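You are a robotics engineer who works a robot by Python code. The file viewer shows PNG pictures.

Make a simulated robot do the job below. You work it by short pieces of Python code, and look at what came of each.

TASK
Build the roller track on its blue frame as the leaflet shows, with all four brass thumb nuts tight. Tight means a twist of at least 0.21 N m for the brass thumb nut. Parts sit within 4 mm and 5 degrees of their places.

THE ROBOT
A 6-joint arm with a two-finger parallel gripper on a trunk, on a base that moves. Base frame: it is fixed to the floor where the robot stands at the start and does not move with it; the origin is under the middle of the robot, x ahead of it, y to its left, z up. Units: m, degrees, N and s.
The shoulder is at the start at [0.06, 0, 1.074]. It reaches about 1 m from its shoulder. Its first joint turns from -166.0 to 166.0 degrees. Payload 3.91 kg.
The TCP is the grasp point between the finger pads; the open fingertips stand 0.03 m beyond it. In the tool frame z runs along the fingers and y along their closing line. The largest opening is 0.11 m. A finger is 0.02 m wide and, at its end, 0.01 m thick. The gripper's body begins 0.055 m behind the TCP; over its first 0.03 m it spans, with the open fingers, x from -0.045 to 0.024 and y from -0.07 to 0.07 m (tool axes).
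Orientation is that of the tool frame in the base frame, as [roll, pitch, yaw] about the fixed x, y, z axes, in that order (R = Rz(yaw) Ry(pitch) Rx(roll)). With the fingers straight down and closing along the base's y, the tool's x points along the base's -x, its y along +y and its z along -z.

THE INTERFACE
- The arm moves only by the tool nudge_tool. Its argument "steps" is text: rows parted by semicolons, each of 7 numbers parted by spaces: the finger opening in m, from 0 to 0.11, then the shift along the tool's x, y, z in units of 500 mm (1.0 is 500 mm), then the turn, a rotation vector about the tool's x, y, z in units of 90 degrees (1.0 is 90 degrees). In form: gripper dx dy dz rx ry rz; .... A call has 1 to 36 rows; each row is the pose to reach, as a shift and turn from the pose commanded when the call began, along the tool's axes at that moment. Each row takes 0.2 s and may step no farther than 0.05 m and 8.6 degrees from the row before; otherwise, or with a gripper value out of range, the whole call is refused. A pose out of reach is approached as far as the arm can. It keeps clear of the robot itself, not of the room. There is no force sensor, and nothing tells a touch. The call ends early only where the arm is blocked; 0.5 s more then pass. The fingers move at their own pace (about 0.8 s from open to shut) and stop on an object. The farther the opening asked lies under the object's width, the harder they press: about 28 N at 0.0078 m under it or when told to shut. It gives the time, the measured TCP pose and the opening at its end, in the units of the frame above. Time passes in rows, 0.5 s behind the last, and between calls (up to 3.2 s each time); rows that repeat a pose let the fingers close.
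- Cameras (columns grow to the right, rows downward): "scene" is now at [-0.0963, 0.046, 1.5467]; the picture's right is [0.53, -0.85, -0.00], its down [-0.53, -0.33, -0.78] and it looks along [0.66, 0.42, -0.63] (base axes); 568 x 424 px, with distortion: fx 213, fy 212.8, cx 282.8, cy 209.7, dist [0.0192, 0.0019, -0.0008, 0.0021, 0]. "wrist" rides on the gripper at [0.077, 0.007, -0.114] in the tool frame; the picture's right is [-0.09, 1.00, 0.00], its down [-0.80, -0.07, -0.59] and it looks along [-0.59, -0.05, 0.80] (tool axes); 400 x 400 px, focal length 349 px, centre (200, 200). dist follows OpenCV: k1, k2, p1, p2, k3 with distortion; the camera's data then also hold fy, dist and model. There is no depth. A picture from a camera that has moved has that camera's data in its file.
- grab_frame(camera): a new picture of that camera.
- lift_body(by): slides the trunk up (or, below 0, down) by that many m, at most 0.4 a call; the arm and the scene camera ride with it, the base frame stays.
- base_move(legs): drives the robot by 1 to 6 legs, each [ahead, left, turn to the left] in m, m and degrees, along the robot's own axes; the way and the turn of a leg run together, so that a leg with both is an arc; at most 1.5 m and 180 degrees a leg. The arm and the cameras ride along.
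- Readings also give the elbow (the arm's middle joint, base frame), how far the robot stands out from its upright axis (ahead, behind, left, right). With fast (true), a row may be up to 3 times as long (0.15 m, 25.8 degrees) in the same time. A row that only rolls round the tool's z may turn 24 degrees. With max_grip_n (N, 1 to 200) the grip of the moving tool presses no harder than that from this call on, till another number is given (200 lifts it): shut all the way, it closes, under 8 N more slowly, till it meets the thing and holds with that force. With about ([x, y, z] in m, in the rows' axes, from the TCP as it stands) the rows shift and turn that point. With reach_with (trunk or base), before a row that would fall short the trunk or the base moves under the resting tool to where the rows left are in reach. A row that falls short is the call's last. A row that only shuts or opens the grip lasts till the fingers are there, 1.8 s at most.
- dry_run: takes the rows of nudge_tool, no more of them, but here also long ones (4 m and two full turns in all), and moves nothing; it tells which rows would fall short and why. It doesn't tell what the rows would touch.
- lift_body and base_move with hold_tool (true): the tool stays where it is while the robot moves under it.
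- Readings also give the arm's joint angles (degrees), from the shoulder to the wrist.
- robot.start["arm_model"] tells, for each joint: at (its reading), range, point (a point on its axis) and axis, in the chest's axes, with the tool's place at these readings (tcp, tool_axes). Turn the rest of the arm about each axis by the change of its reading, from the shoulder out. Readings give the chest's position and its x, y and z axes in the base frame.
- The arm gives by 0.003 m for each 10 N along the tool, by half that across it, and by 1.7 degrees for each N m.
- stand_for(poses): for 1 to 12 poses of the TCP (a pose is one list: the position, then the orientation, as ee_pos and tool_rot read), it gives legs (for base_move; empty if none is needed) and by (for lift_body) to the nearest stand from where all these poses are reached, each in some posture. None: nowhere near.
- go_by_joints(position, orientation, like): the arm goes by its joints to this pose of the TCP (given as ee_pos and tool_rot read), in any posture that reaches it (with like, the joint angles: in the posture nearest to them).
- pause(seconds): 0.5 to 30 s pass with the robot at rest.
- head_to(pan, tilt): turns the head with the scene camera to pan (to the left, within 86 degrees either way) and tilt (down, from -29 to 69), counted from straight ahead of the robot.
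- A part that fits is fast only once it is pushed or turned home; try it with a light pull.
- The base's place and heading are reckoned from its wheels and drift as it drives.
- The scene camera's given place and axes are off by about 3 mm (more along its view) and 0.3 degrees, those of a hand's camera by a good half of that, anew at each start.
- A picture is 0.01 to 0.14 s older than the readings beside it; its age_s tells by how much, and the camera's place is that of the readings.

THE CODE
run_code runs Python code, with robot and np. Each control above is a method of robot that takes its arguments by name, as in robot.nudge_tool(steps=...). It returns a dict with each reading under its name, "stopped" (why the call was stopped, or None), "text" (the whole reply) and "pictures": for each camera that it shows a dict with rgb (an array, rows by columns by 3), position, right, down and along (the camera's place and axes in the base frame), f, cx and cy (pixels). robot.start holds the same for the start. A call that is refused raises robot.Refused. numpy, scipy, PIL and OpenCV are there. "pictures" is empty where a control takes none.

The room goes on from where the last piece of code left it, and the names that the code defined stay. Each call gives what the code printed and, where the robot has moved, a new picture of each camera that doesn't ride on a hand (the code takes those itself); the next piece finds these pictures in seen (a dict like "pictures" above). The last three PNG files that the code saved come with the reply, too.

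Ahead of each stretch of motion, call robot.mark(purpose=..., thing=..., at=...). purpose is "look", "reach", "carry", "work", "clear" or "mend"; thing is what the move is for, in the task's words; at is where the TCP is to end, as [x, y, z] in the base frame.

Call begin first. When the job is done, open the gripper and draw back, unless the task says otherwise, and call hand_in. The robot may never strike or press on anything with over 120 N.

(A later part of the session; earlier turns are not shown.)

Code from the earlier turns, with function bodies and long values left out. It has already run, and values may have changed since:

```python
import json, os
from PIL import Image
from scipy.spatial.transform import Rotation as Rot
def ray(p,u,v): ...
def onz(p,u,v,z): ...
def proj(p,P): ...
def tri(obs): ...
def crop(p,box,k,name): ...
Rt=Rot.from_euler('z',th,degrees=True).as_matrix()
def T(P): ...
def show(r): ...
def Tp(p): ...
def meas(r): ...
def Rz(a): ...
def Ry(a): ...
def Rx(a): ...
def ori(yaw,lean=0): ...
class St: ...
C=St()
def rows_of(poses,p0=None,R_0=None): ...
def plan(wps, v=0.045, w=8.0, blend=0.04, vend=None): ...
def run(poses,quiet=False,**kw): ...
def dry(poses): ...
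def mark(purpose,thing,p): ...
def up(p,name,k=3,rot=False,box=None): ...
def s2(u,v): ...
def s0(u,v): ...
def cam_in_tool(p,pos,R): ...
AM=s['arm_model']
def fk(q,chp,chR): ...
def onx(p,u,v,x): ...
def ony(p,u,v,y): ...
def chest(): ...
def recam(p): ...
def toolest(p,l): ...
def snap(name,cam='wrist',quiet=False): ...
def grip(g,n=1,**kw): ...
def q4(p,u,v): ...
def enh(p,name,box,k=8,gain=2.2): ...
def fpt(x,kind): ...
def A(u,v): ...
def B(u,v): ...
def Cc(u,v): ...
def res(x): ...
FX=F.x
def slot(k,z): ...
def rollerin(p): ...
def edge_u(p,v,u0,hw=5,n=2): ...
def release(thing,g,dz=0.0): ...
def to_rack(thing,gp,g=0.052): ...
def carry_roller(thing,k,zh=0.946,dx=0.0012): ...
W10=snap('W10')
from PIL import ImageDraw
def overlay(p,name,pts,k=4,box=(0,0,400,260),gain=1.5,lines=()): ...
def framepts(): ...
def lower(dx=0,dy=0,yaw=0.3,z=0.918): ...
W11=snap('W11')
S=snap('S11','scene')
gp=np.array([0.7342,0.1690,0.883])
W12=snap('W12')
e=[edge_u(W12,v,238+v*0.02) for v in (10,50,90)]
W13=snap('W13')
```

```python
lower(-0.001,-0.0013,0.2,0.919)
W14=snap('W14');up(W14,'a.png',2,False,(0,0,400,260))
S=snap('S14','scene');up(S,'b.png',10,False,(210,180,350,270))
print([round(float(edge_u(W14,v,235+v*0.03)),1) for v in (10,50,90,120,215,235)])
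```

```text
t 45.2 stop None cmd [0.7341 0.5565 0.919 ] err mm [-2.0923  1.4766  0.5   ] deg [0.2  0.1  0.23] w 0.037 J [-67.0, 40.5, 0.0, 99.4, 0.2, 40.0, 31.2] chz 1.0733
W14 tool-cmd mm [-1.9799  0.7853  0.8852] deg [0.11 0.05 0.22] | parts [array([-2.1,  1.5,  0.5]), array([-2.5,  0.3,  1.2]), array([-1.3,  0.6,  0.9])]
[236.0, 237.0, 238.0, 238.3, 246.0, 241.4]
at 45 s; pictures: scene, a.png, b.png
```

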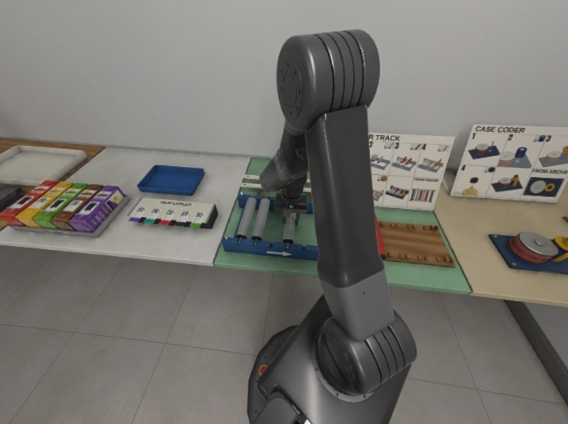

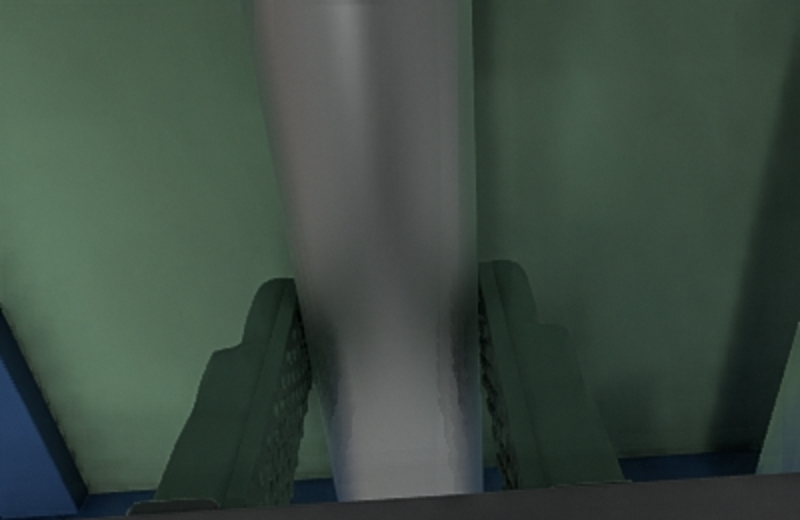

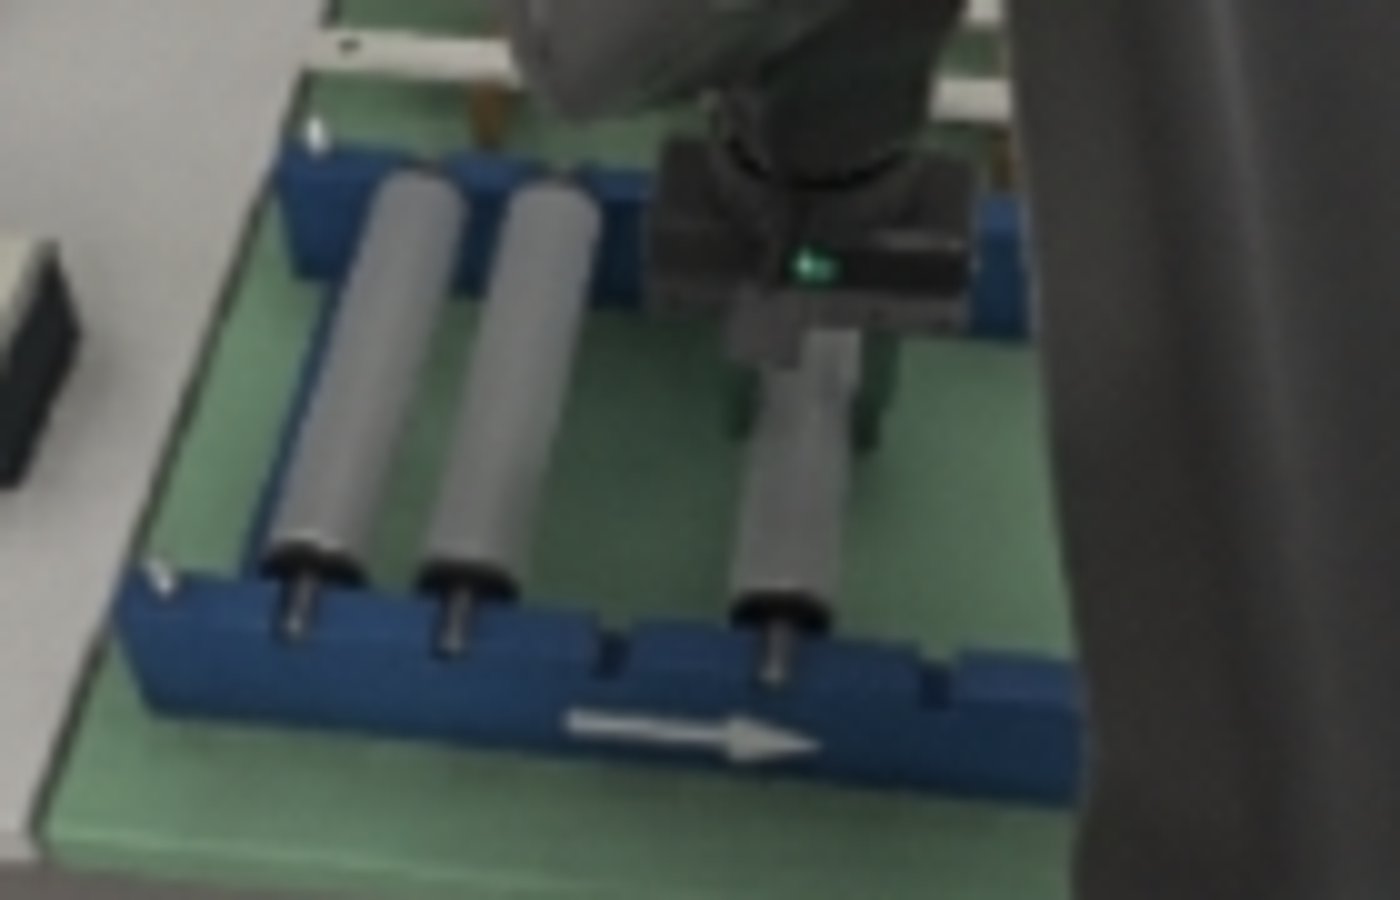

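```python
release('grey roller',0.046,0.0)
gp=np.array([0.7355,0.2330,0.883])
to_rack('red roller',gp)
W15=snap('W15');up(W15,'a.png',2,False,(0,0,400,260))
e=[edge_u(W15,v,236+v*0.02,8) for v in (10,50,90)];print(e)
assert abs(np.mean(e)-237)<7
carry_roller('red roller',3,0.95,0.0012)
W16=snap('W16');overlay(W16,'b.png',framepts(),2)
```

```text
t 49.6 stop None cmd [0.7355 0.233  0.883 ] err mm [-1.1812  0.7329  0.4   ] deg [-0.1  -0.   -0.17] w 0.0523 J [-23.9, 44.5, 0.0, 101.3, -0.2, 34.2, -11.2] chz 1.0724
W15 tool-cmd mm [-0.7728  0.4292  0.7771] deg [-0.09  0.07 -0.21] | parts [array([-1.2,  0.7,  0.4]), array([-2.1,  1.5,  1.5]), array([ 0.9, -0.9,  0.4])]
[np.float64(231.95696508447986), np.float64(233.28261459180905), np.float64(234.81366199329472)]
t 50.4 stop None cmd [0.7355 0.233  0.883 ] err mm [-0.997  0.423  0.8  ] deg [-0.    0.1  -0.17] w 0.037 J [-23.9, 44.5, 0.0, 101.2, -0.1, 34.4, -11.2] chz 1.0724
t 54.2 stop None cmd [0.7344 0.6136 0.95  ] err mm [-0.564  1.512 -0.1  ] deg [-0.1   0.3   0.13] w 0.037 J [-72.9, 39.3, 0.0, 93.8, 0.1, 47.1, 37.2] chz 1.0731
W16 tool-cmd mm [-0.8169  0.7399 -0.2847] deg [-0.15  0.27  0.09] | parts [array([-0.6,  1.5, -0.1]), array([-1.7, -0.1,  0.2]), array([-0.2,  0.8, -0.9])]
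at 54 s; pictures: scene, a.png, b.png
```

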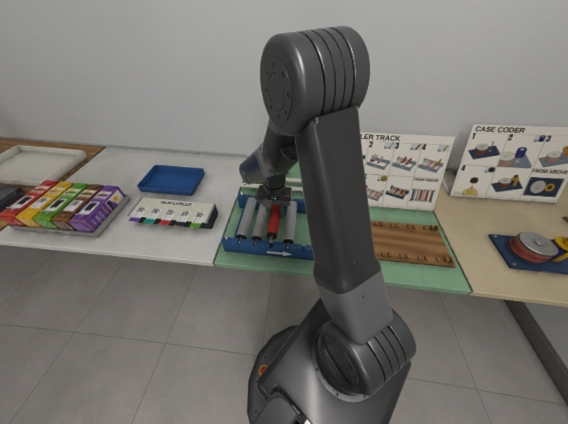

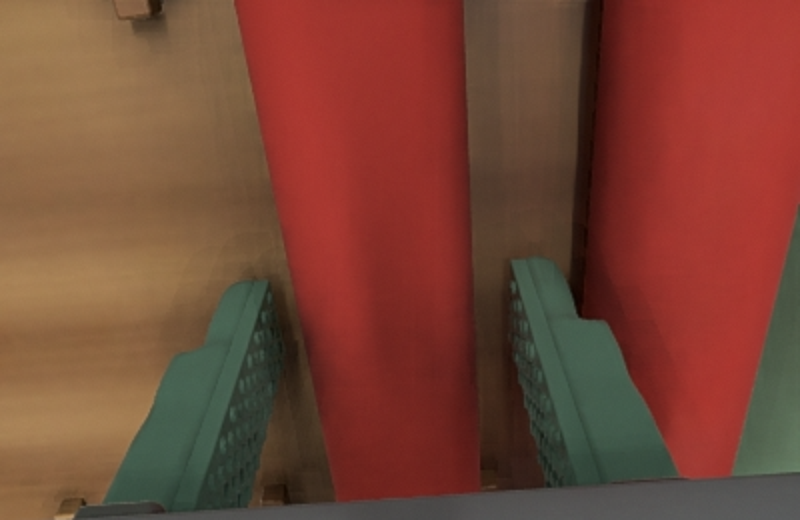

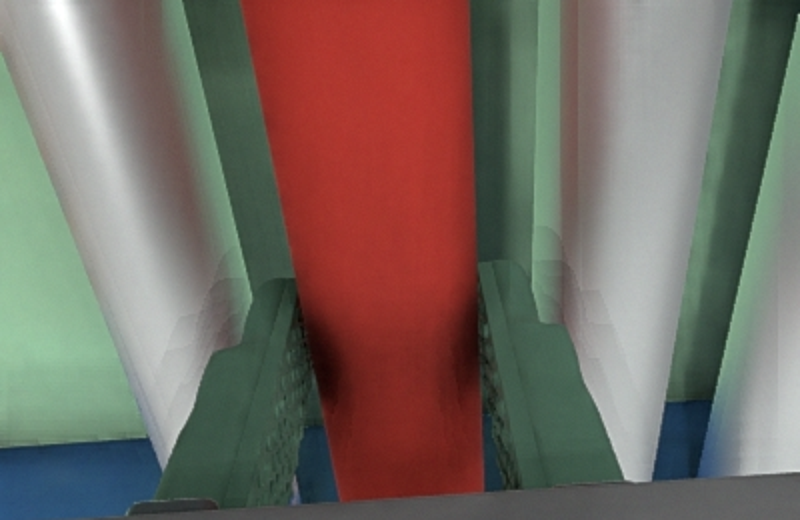

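```python
lower(0.0,-0.0008,0.2,0.919)
W17=snap('W17');up(W17,'a.png',2,False,(0,0,400,260))
S=snap('S17','scene');up(S,'b.png',10,False,(210,180,350,270))
for p in (W16,W17):print([round(float(edge_u(p,v,235+v*0.03)),1) for v in (10,50,90,120,235)],[round(float(edge_u(p,v,121+v*0.195)),1) for v in (10,90,130,235)])
```

```text
t 55.5 stop None cmd [0.7344 0.6128 0.919 ] err mm [-1.6824 -0.2569  1.1   ] deg [-0.2   0.3   0.13] w 0.037 J [-72.8, 42.5, 0.0, 94.8, 0.1, 42.8, 37.2] chz 1.0732
W17 tool-cmd mm [-1.4414 -0.3309  1.0203] deg [-0.12  0.23  0.08] | parts [array([-1.7, -0.3,  1.1]), array([-2. , -0.6,  1.6]), array([-0.6, -0.1,  0.4])]
[234.9, 236.0, 237.2, 238.1, 242.0] [122.0, 138.0, 146.0, 166.9]
[234.8, 235.6, 237.1, 237.7, 241.9] [122.2, 138.2, 146.1, 166.8]
at 56 s; pictures: scene, a.png, b.png
```

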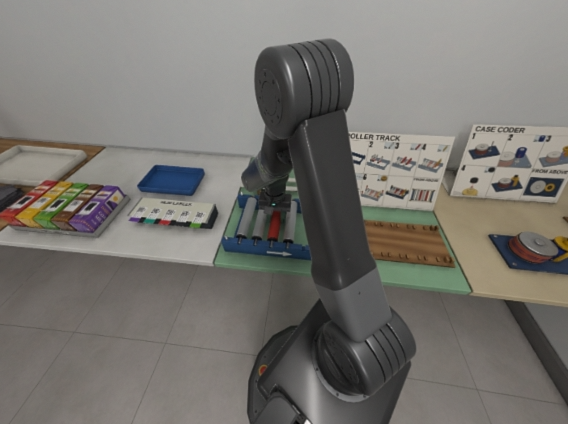

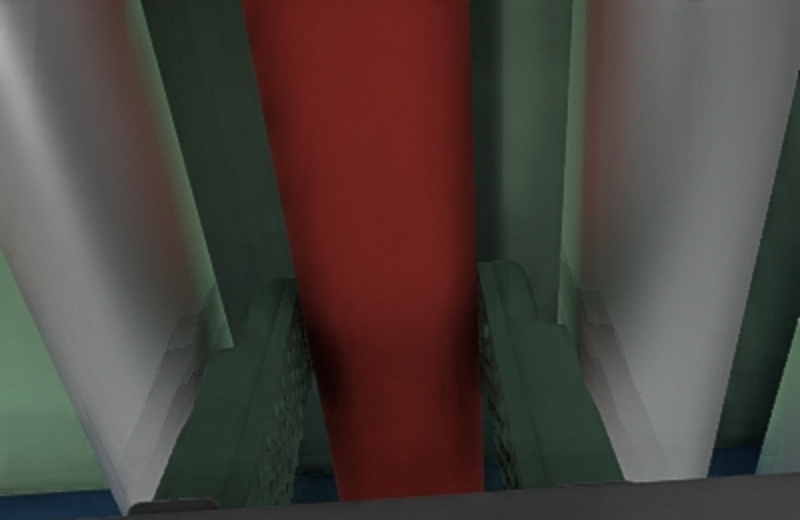

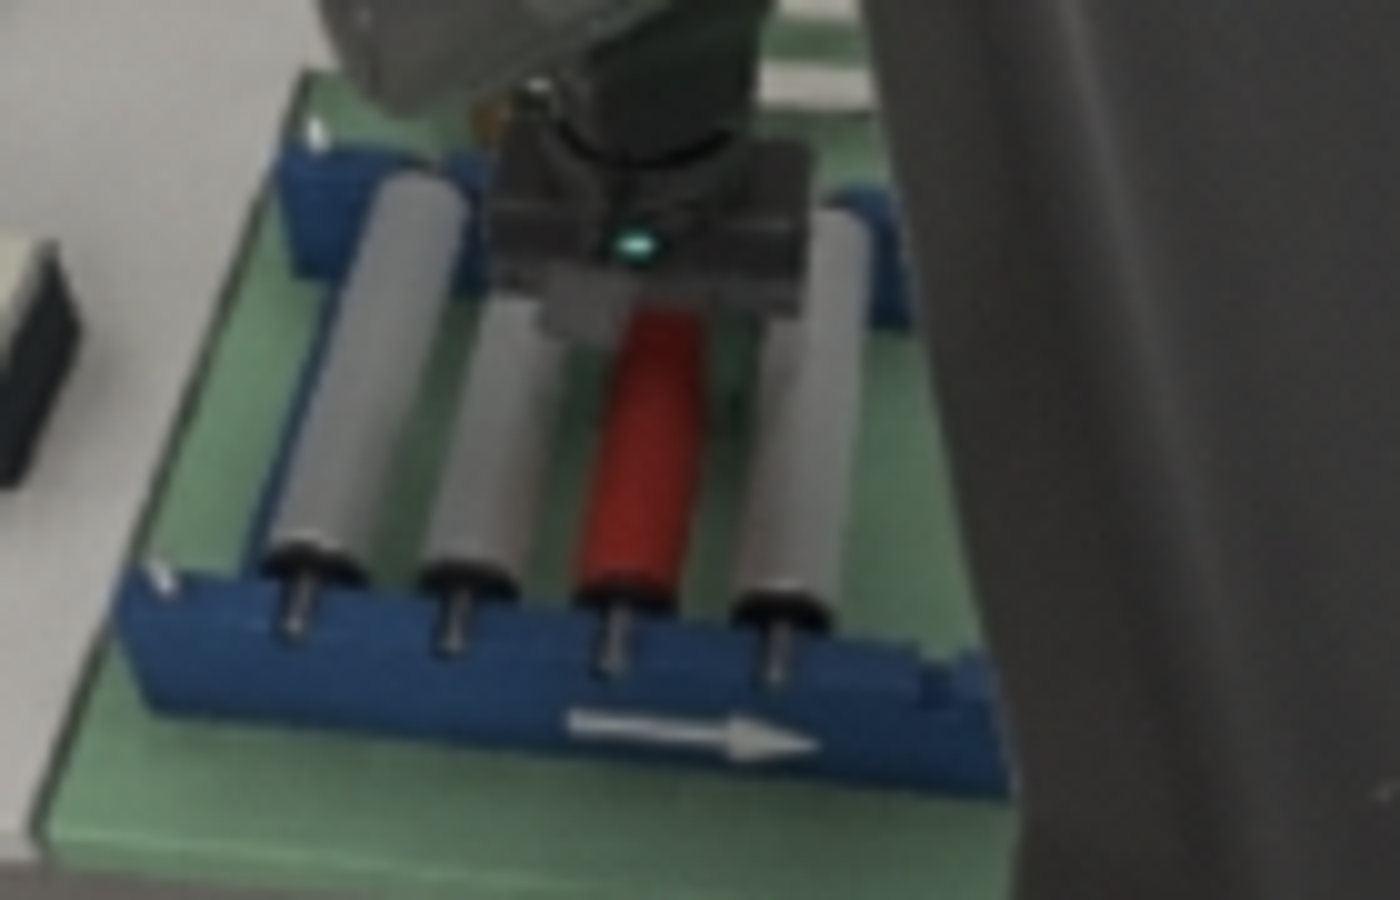

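```python
release('red roller',0.046,0.0)
gp=np.array([0.7352,0.2942,0.883])
to_rack('red roller',gp)
W18=snap('W18');up(W18,'a.png',2,False,(0,0,400,260))
e=[edge_u(W18,v,236+v*0.02,8) for v in (10,50,90)];print(e)
assert abs(np.mean(e)-237)<7
carry_roller('red roller',5,0.95,0.0012)
W19=snap('W19');overlay(W19,'b.png',framepts(),2)
```

```text
t 59.8 stop None cmd [0.7352 0.2942 0.883 ] err mm [-0.7474 -1.1106  0.8   ] deg [0.1  0.1  0.13] w 0.0522 J [-32.0, 43.5, 0.0, 104.1, 0.1, 32.6, -3.7] chz 1.0734
W18 tool-cmd mm [-0.8791 -0.1971  0.4931] deg [0.04 0.17 0.14] | parts [array([-0.7, -1.1,  0.8]), array([-2.2,  0.5,  1.1]), array([ 0.3, -0. , -0.4])]
[np.float64(238.8362614721858), np.float64(239.59922615252708), np.float64(239.90668299284656)]
t 60.5 stop None cmd [0.7352 0.2942 0.883 ] err mm [-1.3352  1.8312 -0.1   ] deg [0.2  0.3  0.13] w 0.0373 J [-32.0, 43.4, 0.0, 104.0, 0.3, 32.8, -3.8] chz 1.0734
t 63.3 stop None cmd [0.735  0.5021 0.95  ] err mm [-1.2981 -0.5162  0.7   ] deg [0.1  0.2  0.03] w 0.0373 J [-60.4, 35.3, 0.0, 101.4, 0.3, 43.3, 24.6] chz 1.0732
W19 tool-cmd mm [-1.3817 -0.1881  0.9413] deg [0.06 0.19 0.01] | parts [array([-1.3, -0.5,  0.7]), array([-1.6,  0.2,  1.7]), array([-1.3, -0.3,  0.4])]
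at 63 s; pictures: scene, a.png, b.png
```

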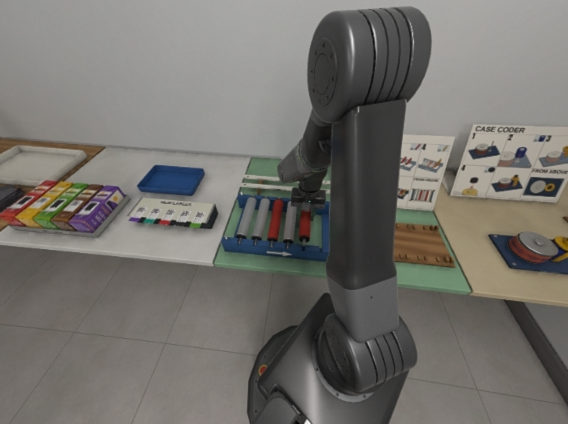

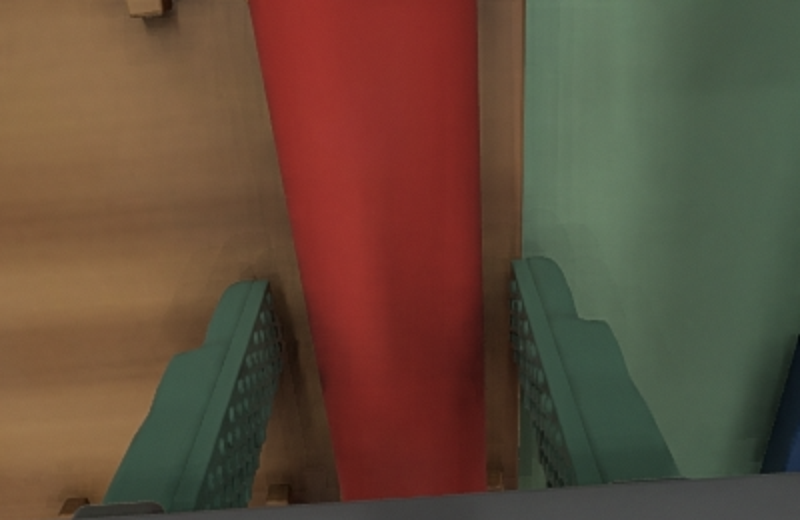

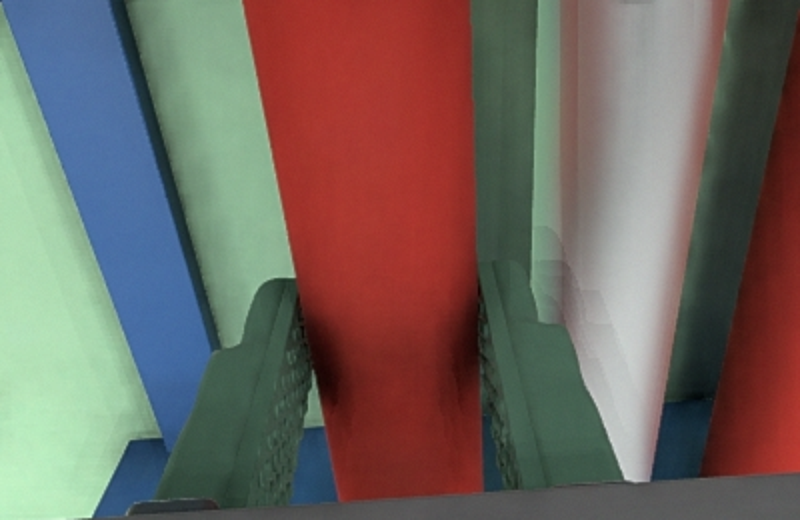

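```python
lower(0.0,-0.0002,0.3,0.919)
W20=snap('W20')
S=snap('S20','scene');up(S,'b.png',10,False,(210,180,350,270))
for p in (W19,W20):print([round(float(edge_u(p,v,235+v*0.03)),1) for v in (10,50,90,120,235)],[round(float(edge_u(p,v,121+v*0.195)),1) for v in (10,90,130,235)])
up(S,'a.png',8,False,(400,110,568,310))
up(S,'c.png',6,False,(0,120,250,280))
```

```text
t 64.6 stop None cmd [0.735  0.5019 0.919 ] err mm [-0.9373 -0.4889  1.9   ] deg [-0.    0.3  -0.07] w 0.0373 J [-60.4, 39.2, 0.0, 102.1, 0.2, 38.8, 24.7] chz 1.0732
W20 tool-cmd mm [-0.3748  0.0671  1.7871] deg [-0.01  0.27 -0.02] | parts [array([-0.9, -0.5,  1.9]), array([-0.9,  0.5,  1.8]), array([0.7, 0.2, 1.6])]
[235.1, 236.6, 237.8, 237.9, 241.3] [123.1, 138.7, 146.3, 166.6]
[235.3, 236.2, 237.3, 237.9, 241.2] [123.2, 138.7, 146.3, 166.8]
at 65 s; pictures: scene, b.png, a.png, c.png
```

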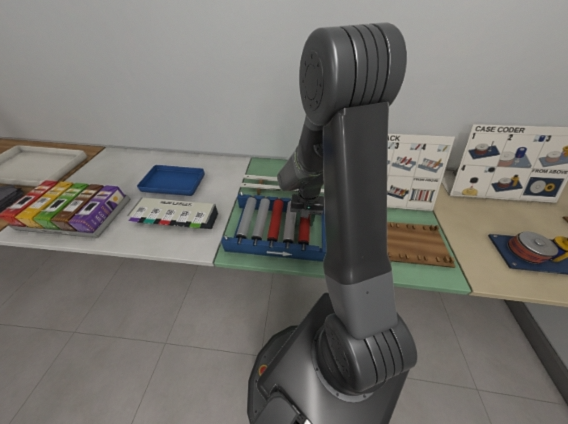

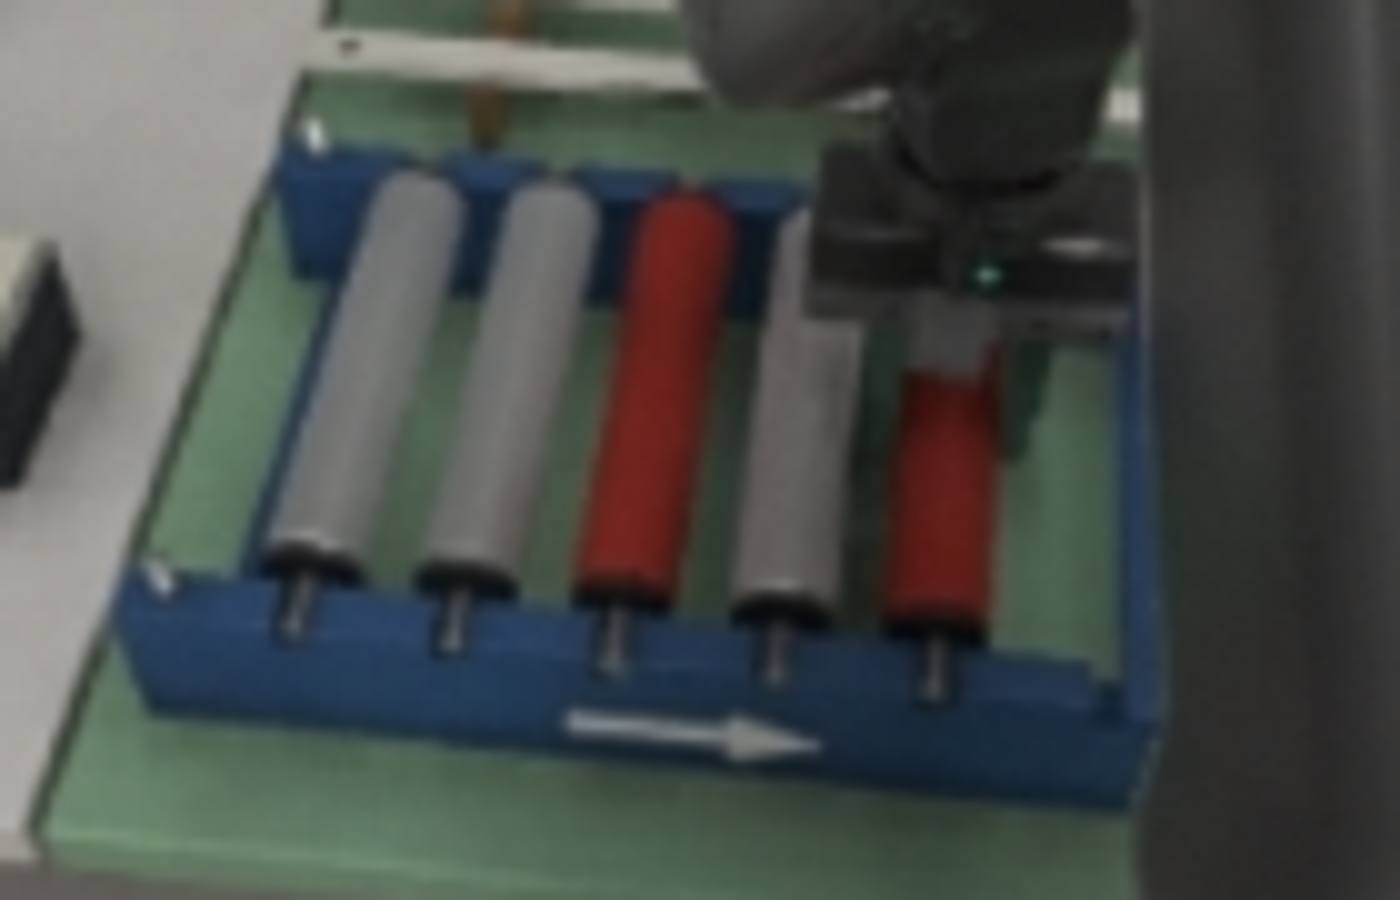

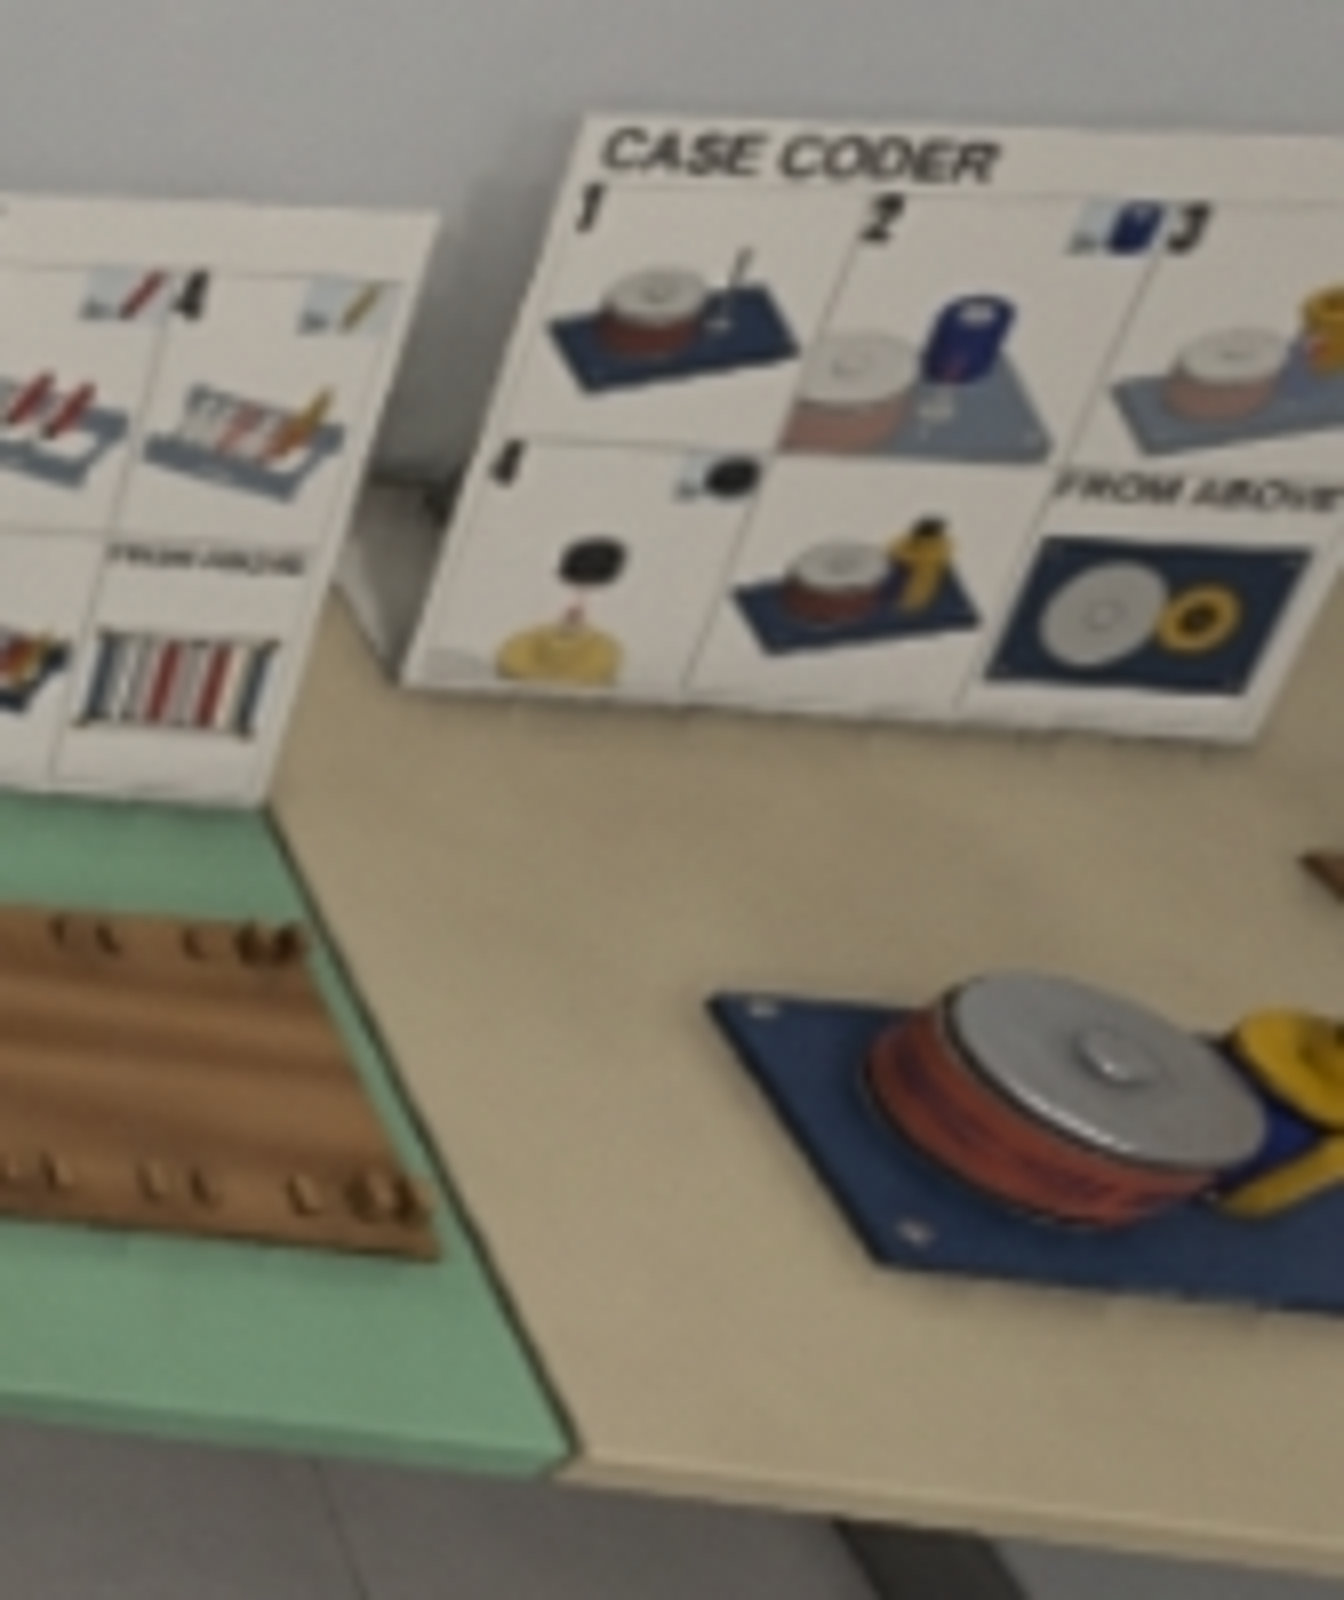

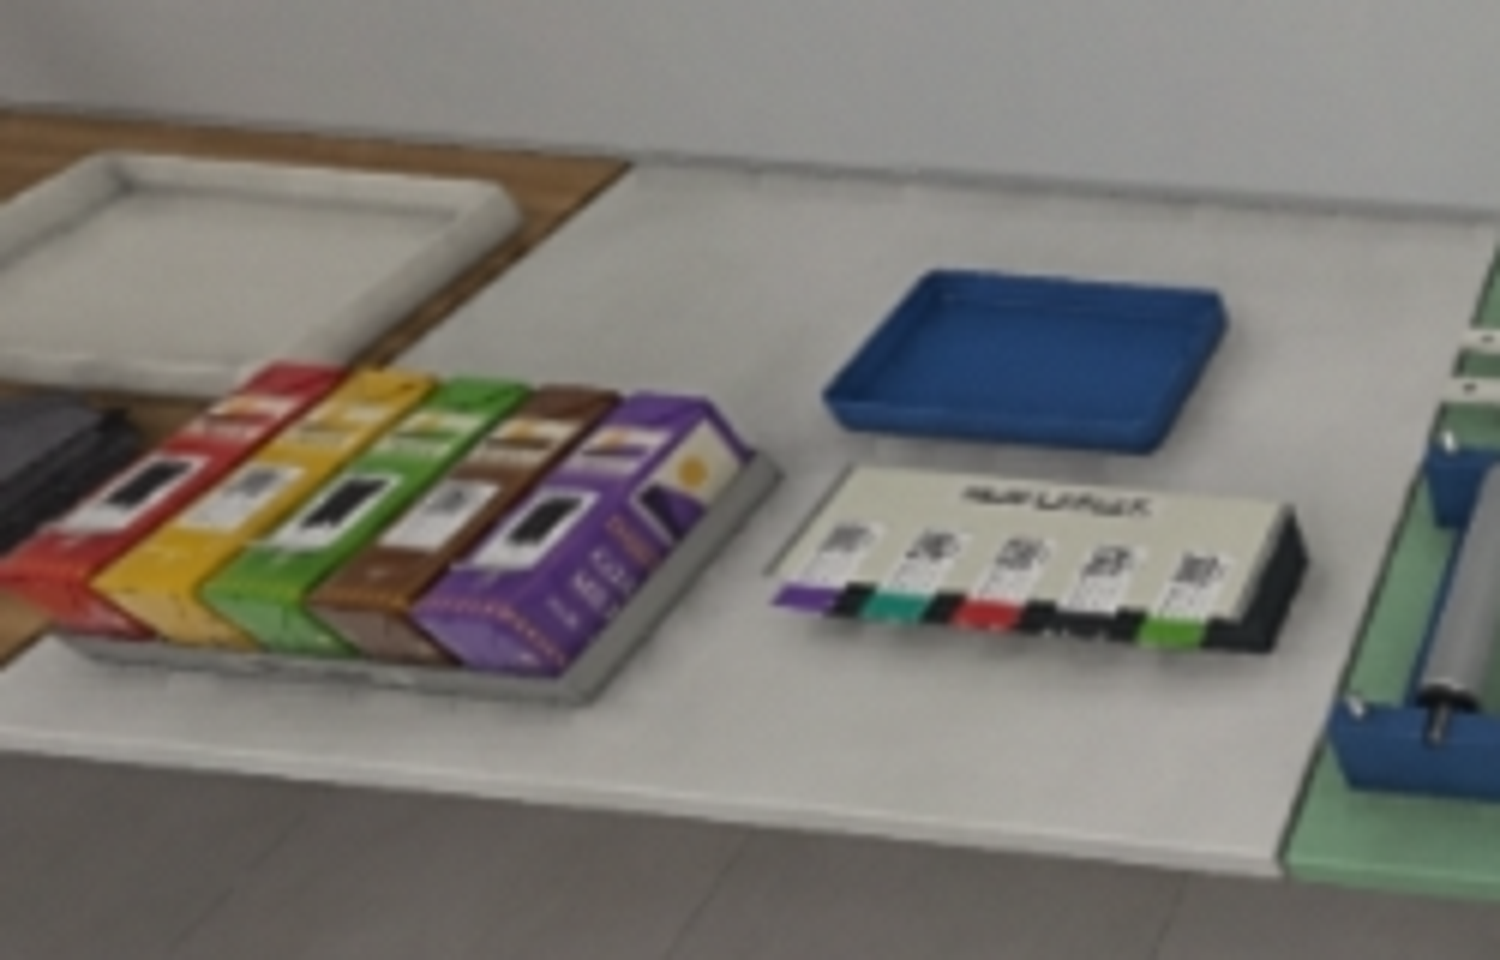

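```python
release('red roller',0.046,0.0005)
tp=np.array([1.06,0.545,1.06])
ps=plan([(C.p+[0,0,0.07],ori(0.3),0.046,0.03),([0.86,0.53,1.06],ori(-28,9),0.09),(tp,ori(-70,25),0.11)],blend=0.05)
dry(ps)
mark('look','yellow stop plate and brass thumb nuts',tp)
run(ps)
W21=snap('W21');up(W21,'a.png',4,True,(0,0,400,260))
```

```text
every row is in reach
t 68.9 stop None cmd [1.06  0.545 1.06 ] err mm [-0.5782 -0.2272  0.6   ] deg [-0.12  0.34 -0.04] w 0.108 J [-58.9, 68.0, 0.0, 23.5, -24.9, 90.3, 93.9] chz 1.0738
W21 tool-cmd mm [-0.5371 -1.0822  1.2772] deg [-0.09  0.26 -0.02] | parts [array([-0.6, -0.2,  0.6]), array([-2.2, -0.7,  2.8]), array([ 1.2, -2.3,  0.4])]
at 69 s; pictures: scene, a.png
```

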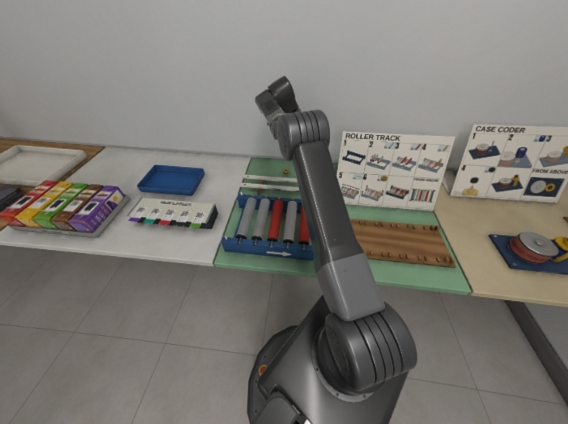

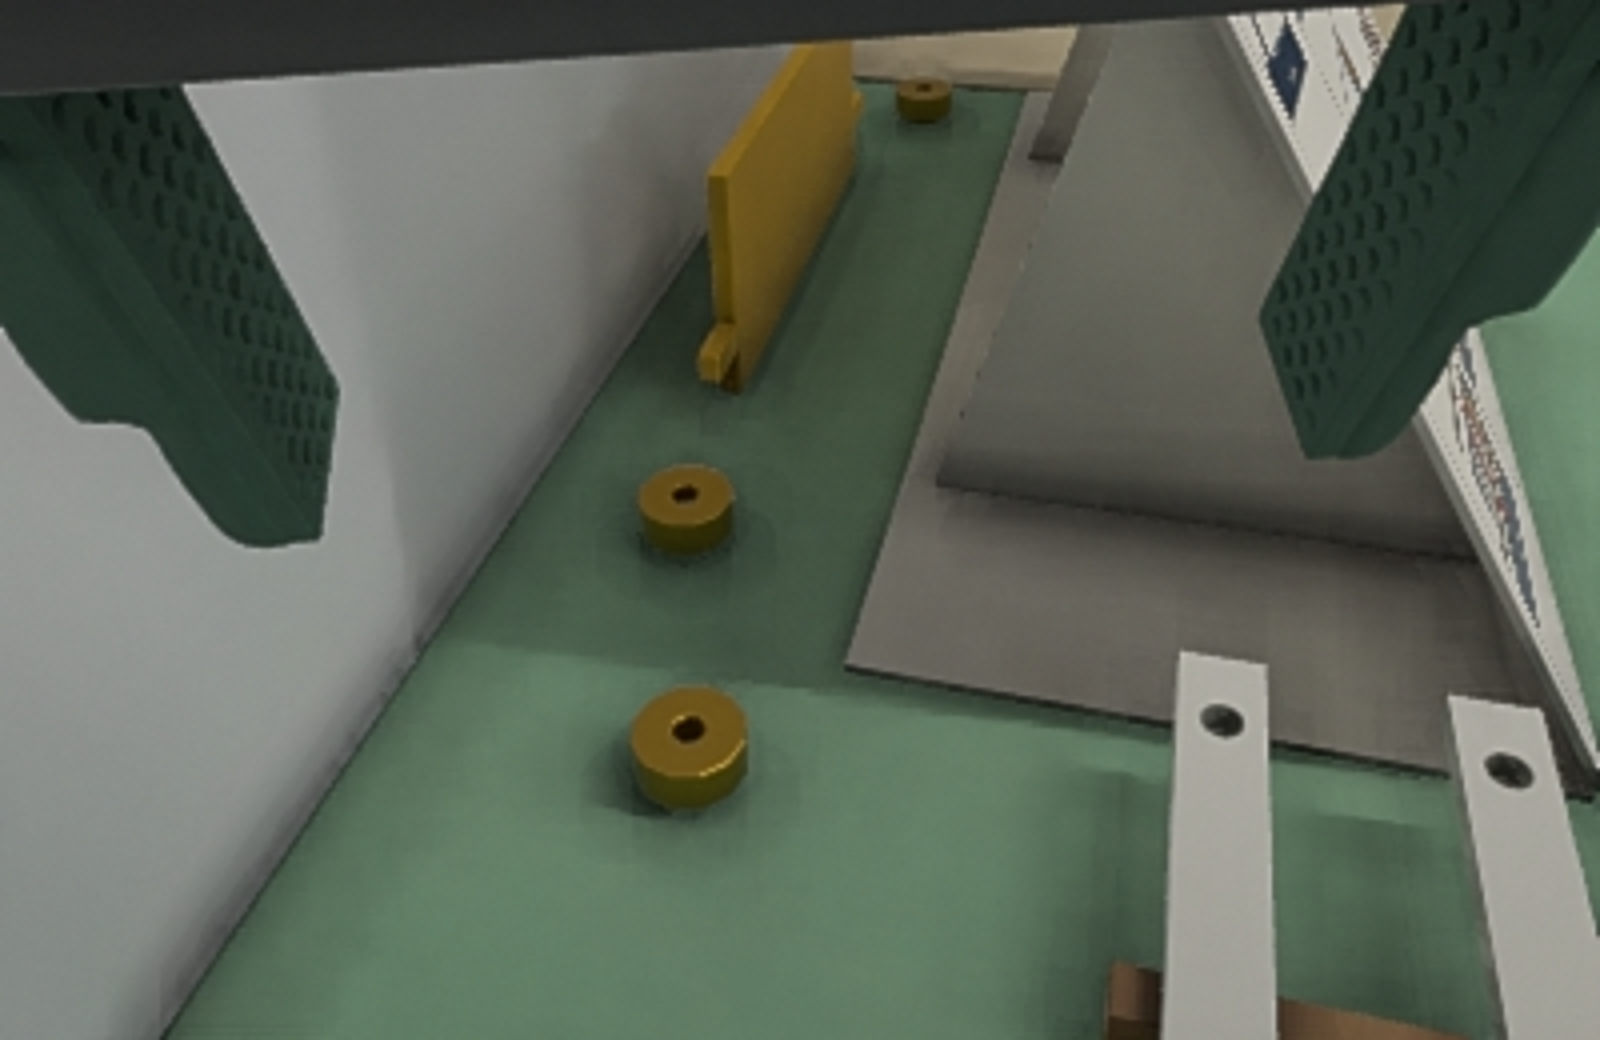

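```python
def r4(p,x,y): return (p,400-x/4,260-y/4)
ZT=0.837
for n,x,y,z in [('wall1',165,1035,ZT),('wall2',430,642,ZT),('wall3',705,238,ZT),('base c',846,668,ZT),('base far',1026,92,ZT+.003),('base front',1590,800,ZT),('gus1',938,485,ZT+.003),('gus1f',1478,560,ZT+.003),('gus2',1030,157,ZT+.003),('plate b0',741,391,ZT),('plate b0b',722,390,ZT),('plate b1',856,175,ZT),('nutB',688,729,ZT+.016),('nutB l',632,735,ZT+.016),('nutB r',747,728,ZT+.016),('nutC',685,494,ZT+.016),('nutD',923,88,ZT+.016),('edge',900,84,ZT)]:
    print(n,onz(*r4(W21,x,y),z))
print('nutB',tri([r4(W21,688,729),s2(899,243)]))
print('hole1',tri([r4(W21,1222,720),s2(926,336)]),'hole2',tri([r4(W21,1509,771),s2(928,403)]))
b0=onz(*r4(W21,741,391),ZT);b1=onz(*r4(W21,856,175),ZT)
for n,x,y in [('top0',727,177),('top0b',709,177),('lugtop',735,324),('lugtop b',714,322)]: print(n,ony(*r4(W21,x,y),b0[1]))
for n,x,y in [('far side',851,45),('lug far',861,95),('lug far2',858,125)]: print(n,onx(*r4(W21,x,y),b1[0]))
im=Image.fromarray(np.clip(W21['rgb']*1.5,0,255).astype(np.uint8)).rotate(180)
im.crop((160,140,260,250)).resize((1200,1320),Image.BICUBIC).save('a.png')
```

```text
wall1 [1.2206 0.5186 0.837 ]
wall2 [1.2218 0.3976 0.837 ]
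wall3 [1.2232 0.1448 0.837 ]
base c [1.101  0.3787 0.837 ]
base far [ 1.105  -0.0421  0.84  ]
base front [0.9103 0.3777 0.837 ]
gus1 [1.09   0.2962 0.84  ]
gus1f [0.9257 0.2945 0.84  ]
gus2 [1.0926 0.0386 0.84  ]
plate b0 [1.1714 0.2549 0.837 ]
plate b0b [1.1785 0.2558 0.837 ]
plate b1 [1.1722 0.069  0.837 ]
nutB [1.1312 0.4236 0.853 ]
nutB l [1.1445 0.4289 0.853 ]
nutB r [1.1166 0.4197 0.853 ]
nutC [1.1637 0.3347 0.853 ]
nutD [ 1.1542 -0.0063  0.853 ]
edge [ 1.1751 -0.0476  0.837 ]
nutB (array([1.1312, 0.4227, 0.848 ]), [0.0028251064523281996, 0.0028251064523283453])
hole1 (array([1.0024, 0.4132, 0.8777]), [0.0007136521535620868, 0.0007136521535622784]) hole2 (array([0.9423, 0.4137, 0.8791]), [8.290959903520644e-05, 8.290959903521138e-05])
top0 [1.1715 0.2549 0.9251]
top0b [1.178  0.2549 0.9244]
lugtop [1.1721 0.2549 0.8661]
lugtop b [1.1801 0.2549 0.8659]
far side [1.1722 0.0748 0.9055]
lug far [1.1722 0.0566 0.8735]
lug far2 [1.1722 0.0635 0.8609]
at 69 s; pictures: a.png
```

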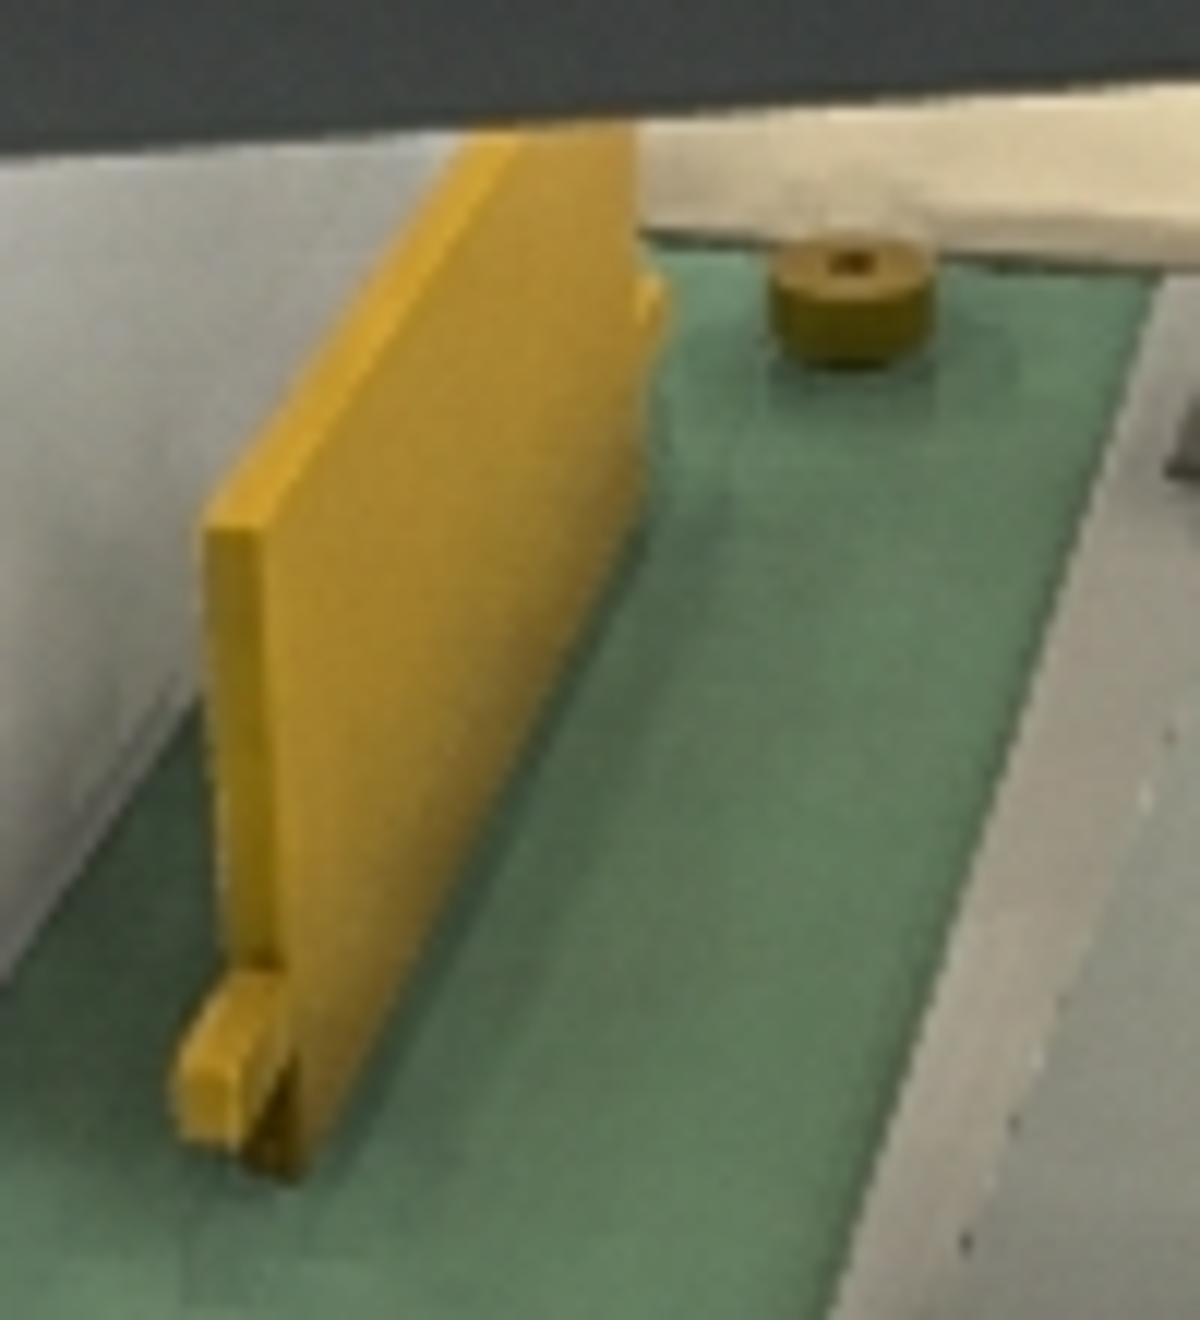

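```python
fs=sorted(os.listdir('pics'));print(len(fs),fs[:60])
print(open('now.json').read()[:1500])
print(C.r['text'])
```

```text
106 ['000_scene.json', '000_scene.png', '000_wrist.json', '000_wrist.png', '001_scene.json', '001_scene.png', '002_wrist.json', '002_wrist.png', '005_scene.json', '005_scene.png', '006_wrist.json', '006_wrist.png', '007_scene.json', '007_scene.png', '009_scene.json', '009_scene.png', '011_wrist.json', '011_wrist.png', '012_scene.json', '012_scene.png', '013_scene.json', '013_scene.png', '015_wrist.json', '015_wrist.png', '016_scene.json', '016_scene.png', '018_wrist.json', '018_wrist.png', '019_scene.json', '019_scene.png', '022_wrist.json', '022_wrist.png', '023_scene.json', '023_scene.png', '025_wrist.json', '025_wrist.png', '026_scene.json', '026_scene.png', '028_wrist.json', '028_wrist.png', '029_scene.json', '029_scene.png', '030_scene.json', '030_scene.png', '032_wrist.json', '032_wrist.png', '033_scene.json', '033_scene.png', '034_scene.json', '034_scene.png', '037_wrist.json', '037_wrist.png', '038_scene.json', '038_scene.png', '039_scene.json', '039_scene.png', '042_wrist.json', '042_wrist.png', '043_scene.json', '043_scene.png']
{"scene": "pics/085_scene"}
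t: 68.9
ee_pos: [0.7205, 0.9487, 1.0606]
tool_rot: [-179.6, 25.0, 135.7]
gripper_width: 0.108
joint angles: [-58.9, 68.0, 0.0, 23.5, -24.9, 90.3, 93.9]
elbow: [0.3775, 0.7725, 1.2793]
joints allow a turn about the tool's z of: [70.0, -260.0]
trunk travel left (down, up): [-0.489, 0.051]
robot x, y, heading: [0.0717, 0.4957, -9.7]
stands out: [0.618, 0.28, 0.685, 0.28]
chest position: [0.0728, 0.4979, 1.0738]
chest axes: [[0.9858, -0.1678, -0.001], [0.1678, 0.9858, -0.0024], [0.0014, 0.0022, 1.0]]
head pan, tilt: [42.0, 48.0]
at 69 s; pictures: none, as the robot has not moved
```

```python
def frames(q,chp,chR):
    R=np.eye(3);t=np.zeros(3);out={}
    for i in range(7):
        ax=np.array(AM['axis'][i])
        if np.linalg.norm(ax)<.5: continue
        ax=ax/np.linalg.norm(ax);pt=np.array(AM['point'][i]);Ri=Rot.from_rotvec(ax*np.radians(q[i]-AM['at'][i])).as_matrix()
        t=t+R@(pt-Ri@pt);R=R@Ri;out[i]=(chR@R,chp+chR@t)
    return out
chp,chR=chest();chpT=Rt.T@chp;chRT=Rt.T@chR;print(chpT)
P=np.array(AM['point']);AX=np.array(AM['axis'])
wp=P[4]+AX[4]*((P[5]-P[4])@AX[4]);print('wrist in plane',wp,np.linalg.norm(P[5]-wp),(P[5]-P[4])@AX[4])
def skel(q,chp=chpT,chR=chRT):
    f=frames(q,chp,chR);g=lambda i,x:f[i][0]@x+f[i][1]
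    return np.array([g(0,P[0]),g(0,P[1]),g(1,P[3]),g(3,P[4]),g(4,wp),g(4,P[5]),g(5,P[6]),g(6,np.array(AM['tcp']))])
def load(n):
    d=json.load(open('pics/%s.json'%n));d['rgb']=np.array(Image.open('pics/%s.png'%n).convert('RGB'));
    return Tp(d)
print(json.load(open('pics/023_scene.json')))
def ov(n,q,box,k,name):
    p=load(n);sk=skel(q);overlay(p,name,sk,k,box,1.8,[sk]);print(n,((sk-p['position'])@p['along']).round(3));return p
p23=ov('023_scene',[-80.5,13.7,0,97.5,0.1,68.9,45.1],(200,20,460,250),6,'a.png')
p85=ov('085_scene',[-58.9,68.0,0.0,23.5,-24.9,90.3,93.9],(220,60,420,300),6,'b.png')
p26=ov('026_scene',[-87.8,32.9,0,89.6,0.1,57.5,52.4],(170,90,330,250),8,'c.png')
```

```text
[0.2796 0.4173 1.0735]
wrist in plane [0.4943 0.0824 0.3333] 0.06502658427020575 0.24478216999999994
{'position': [-0.0295, 0.5684, 1.5332], 'right': [0.5343, -0.8453, 0.001], 'down': [-0.6281, -0.3977, -0.6688], 'along': [0.5658, 0.3567, -0.7434], 'f': 213.0, 'cx': 282.8, 'cy': 209.7, 'fy': 212.8, 'dist': [0.0192, 0.0019, -0.0008, 0.0021, 0], 'model': 'radial', 'age_s': 0.03}
023_scene [0.537 0.403 0.112 0.224 0.409 0.436 0.488 0.589]
085_scene [0.536 0.402 0.49  0.602 0.763 0.755 0.807 0.906]
026_scene [0.537 0.403 0.203 0.314 0.507 0.539 0.591 0.691]
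at 69 s; pictures: a.png, b.png, c.png
```

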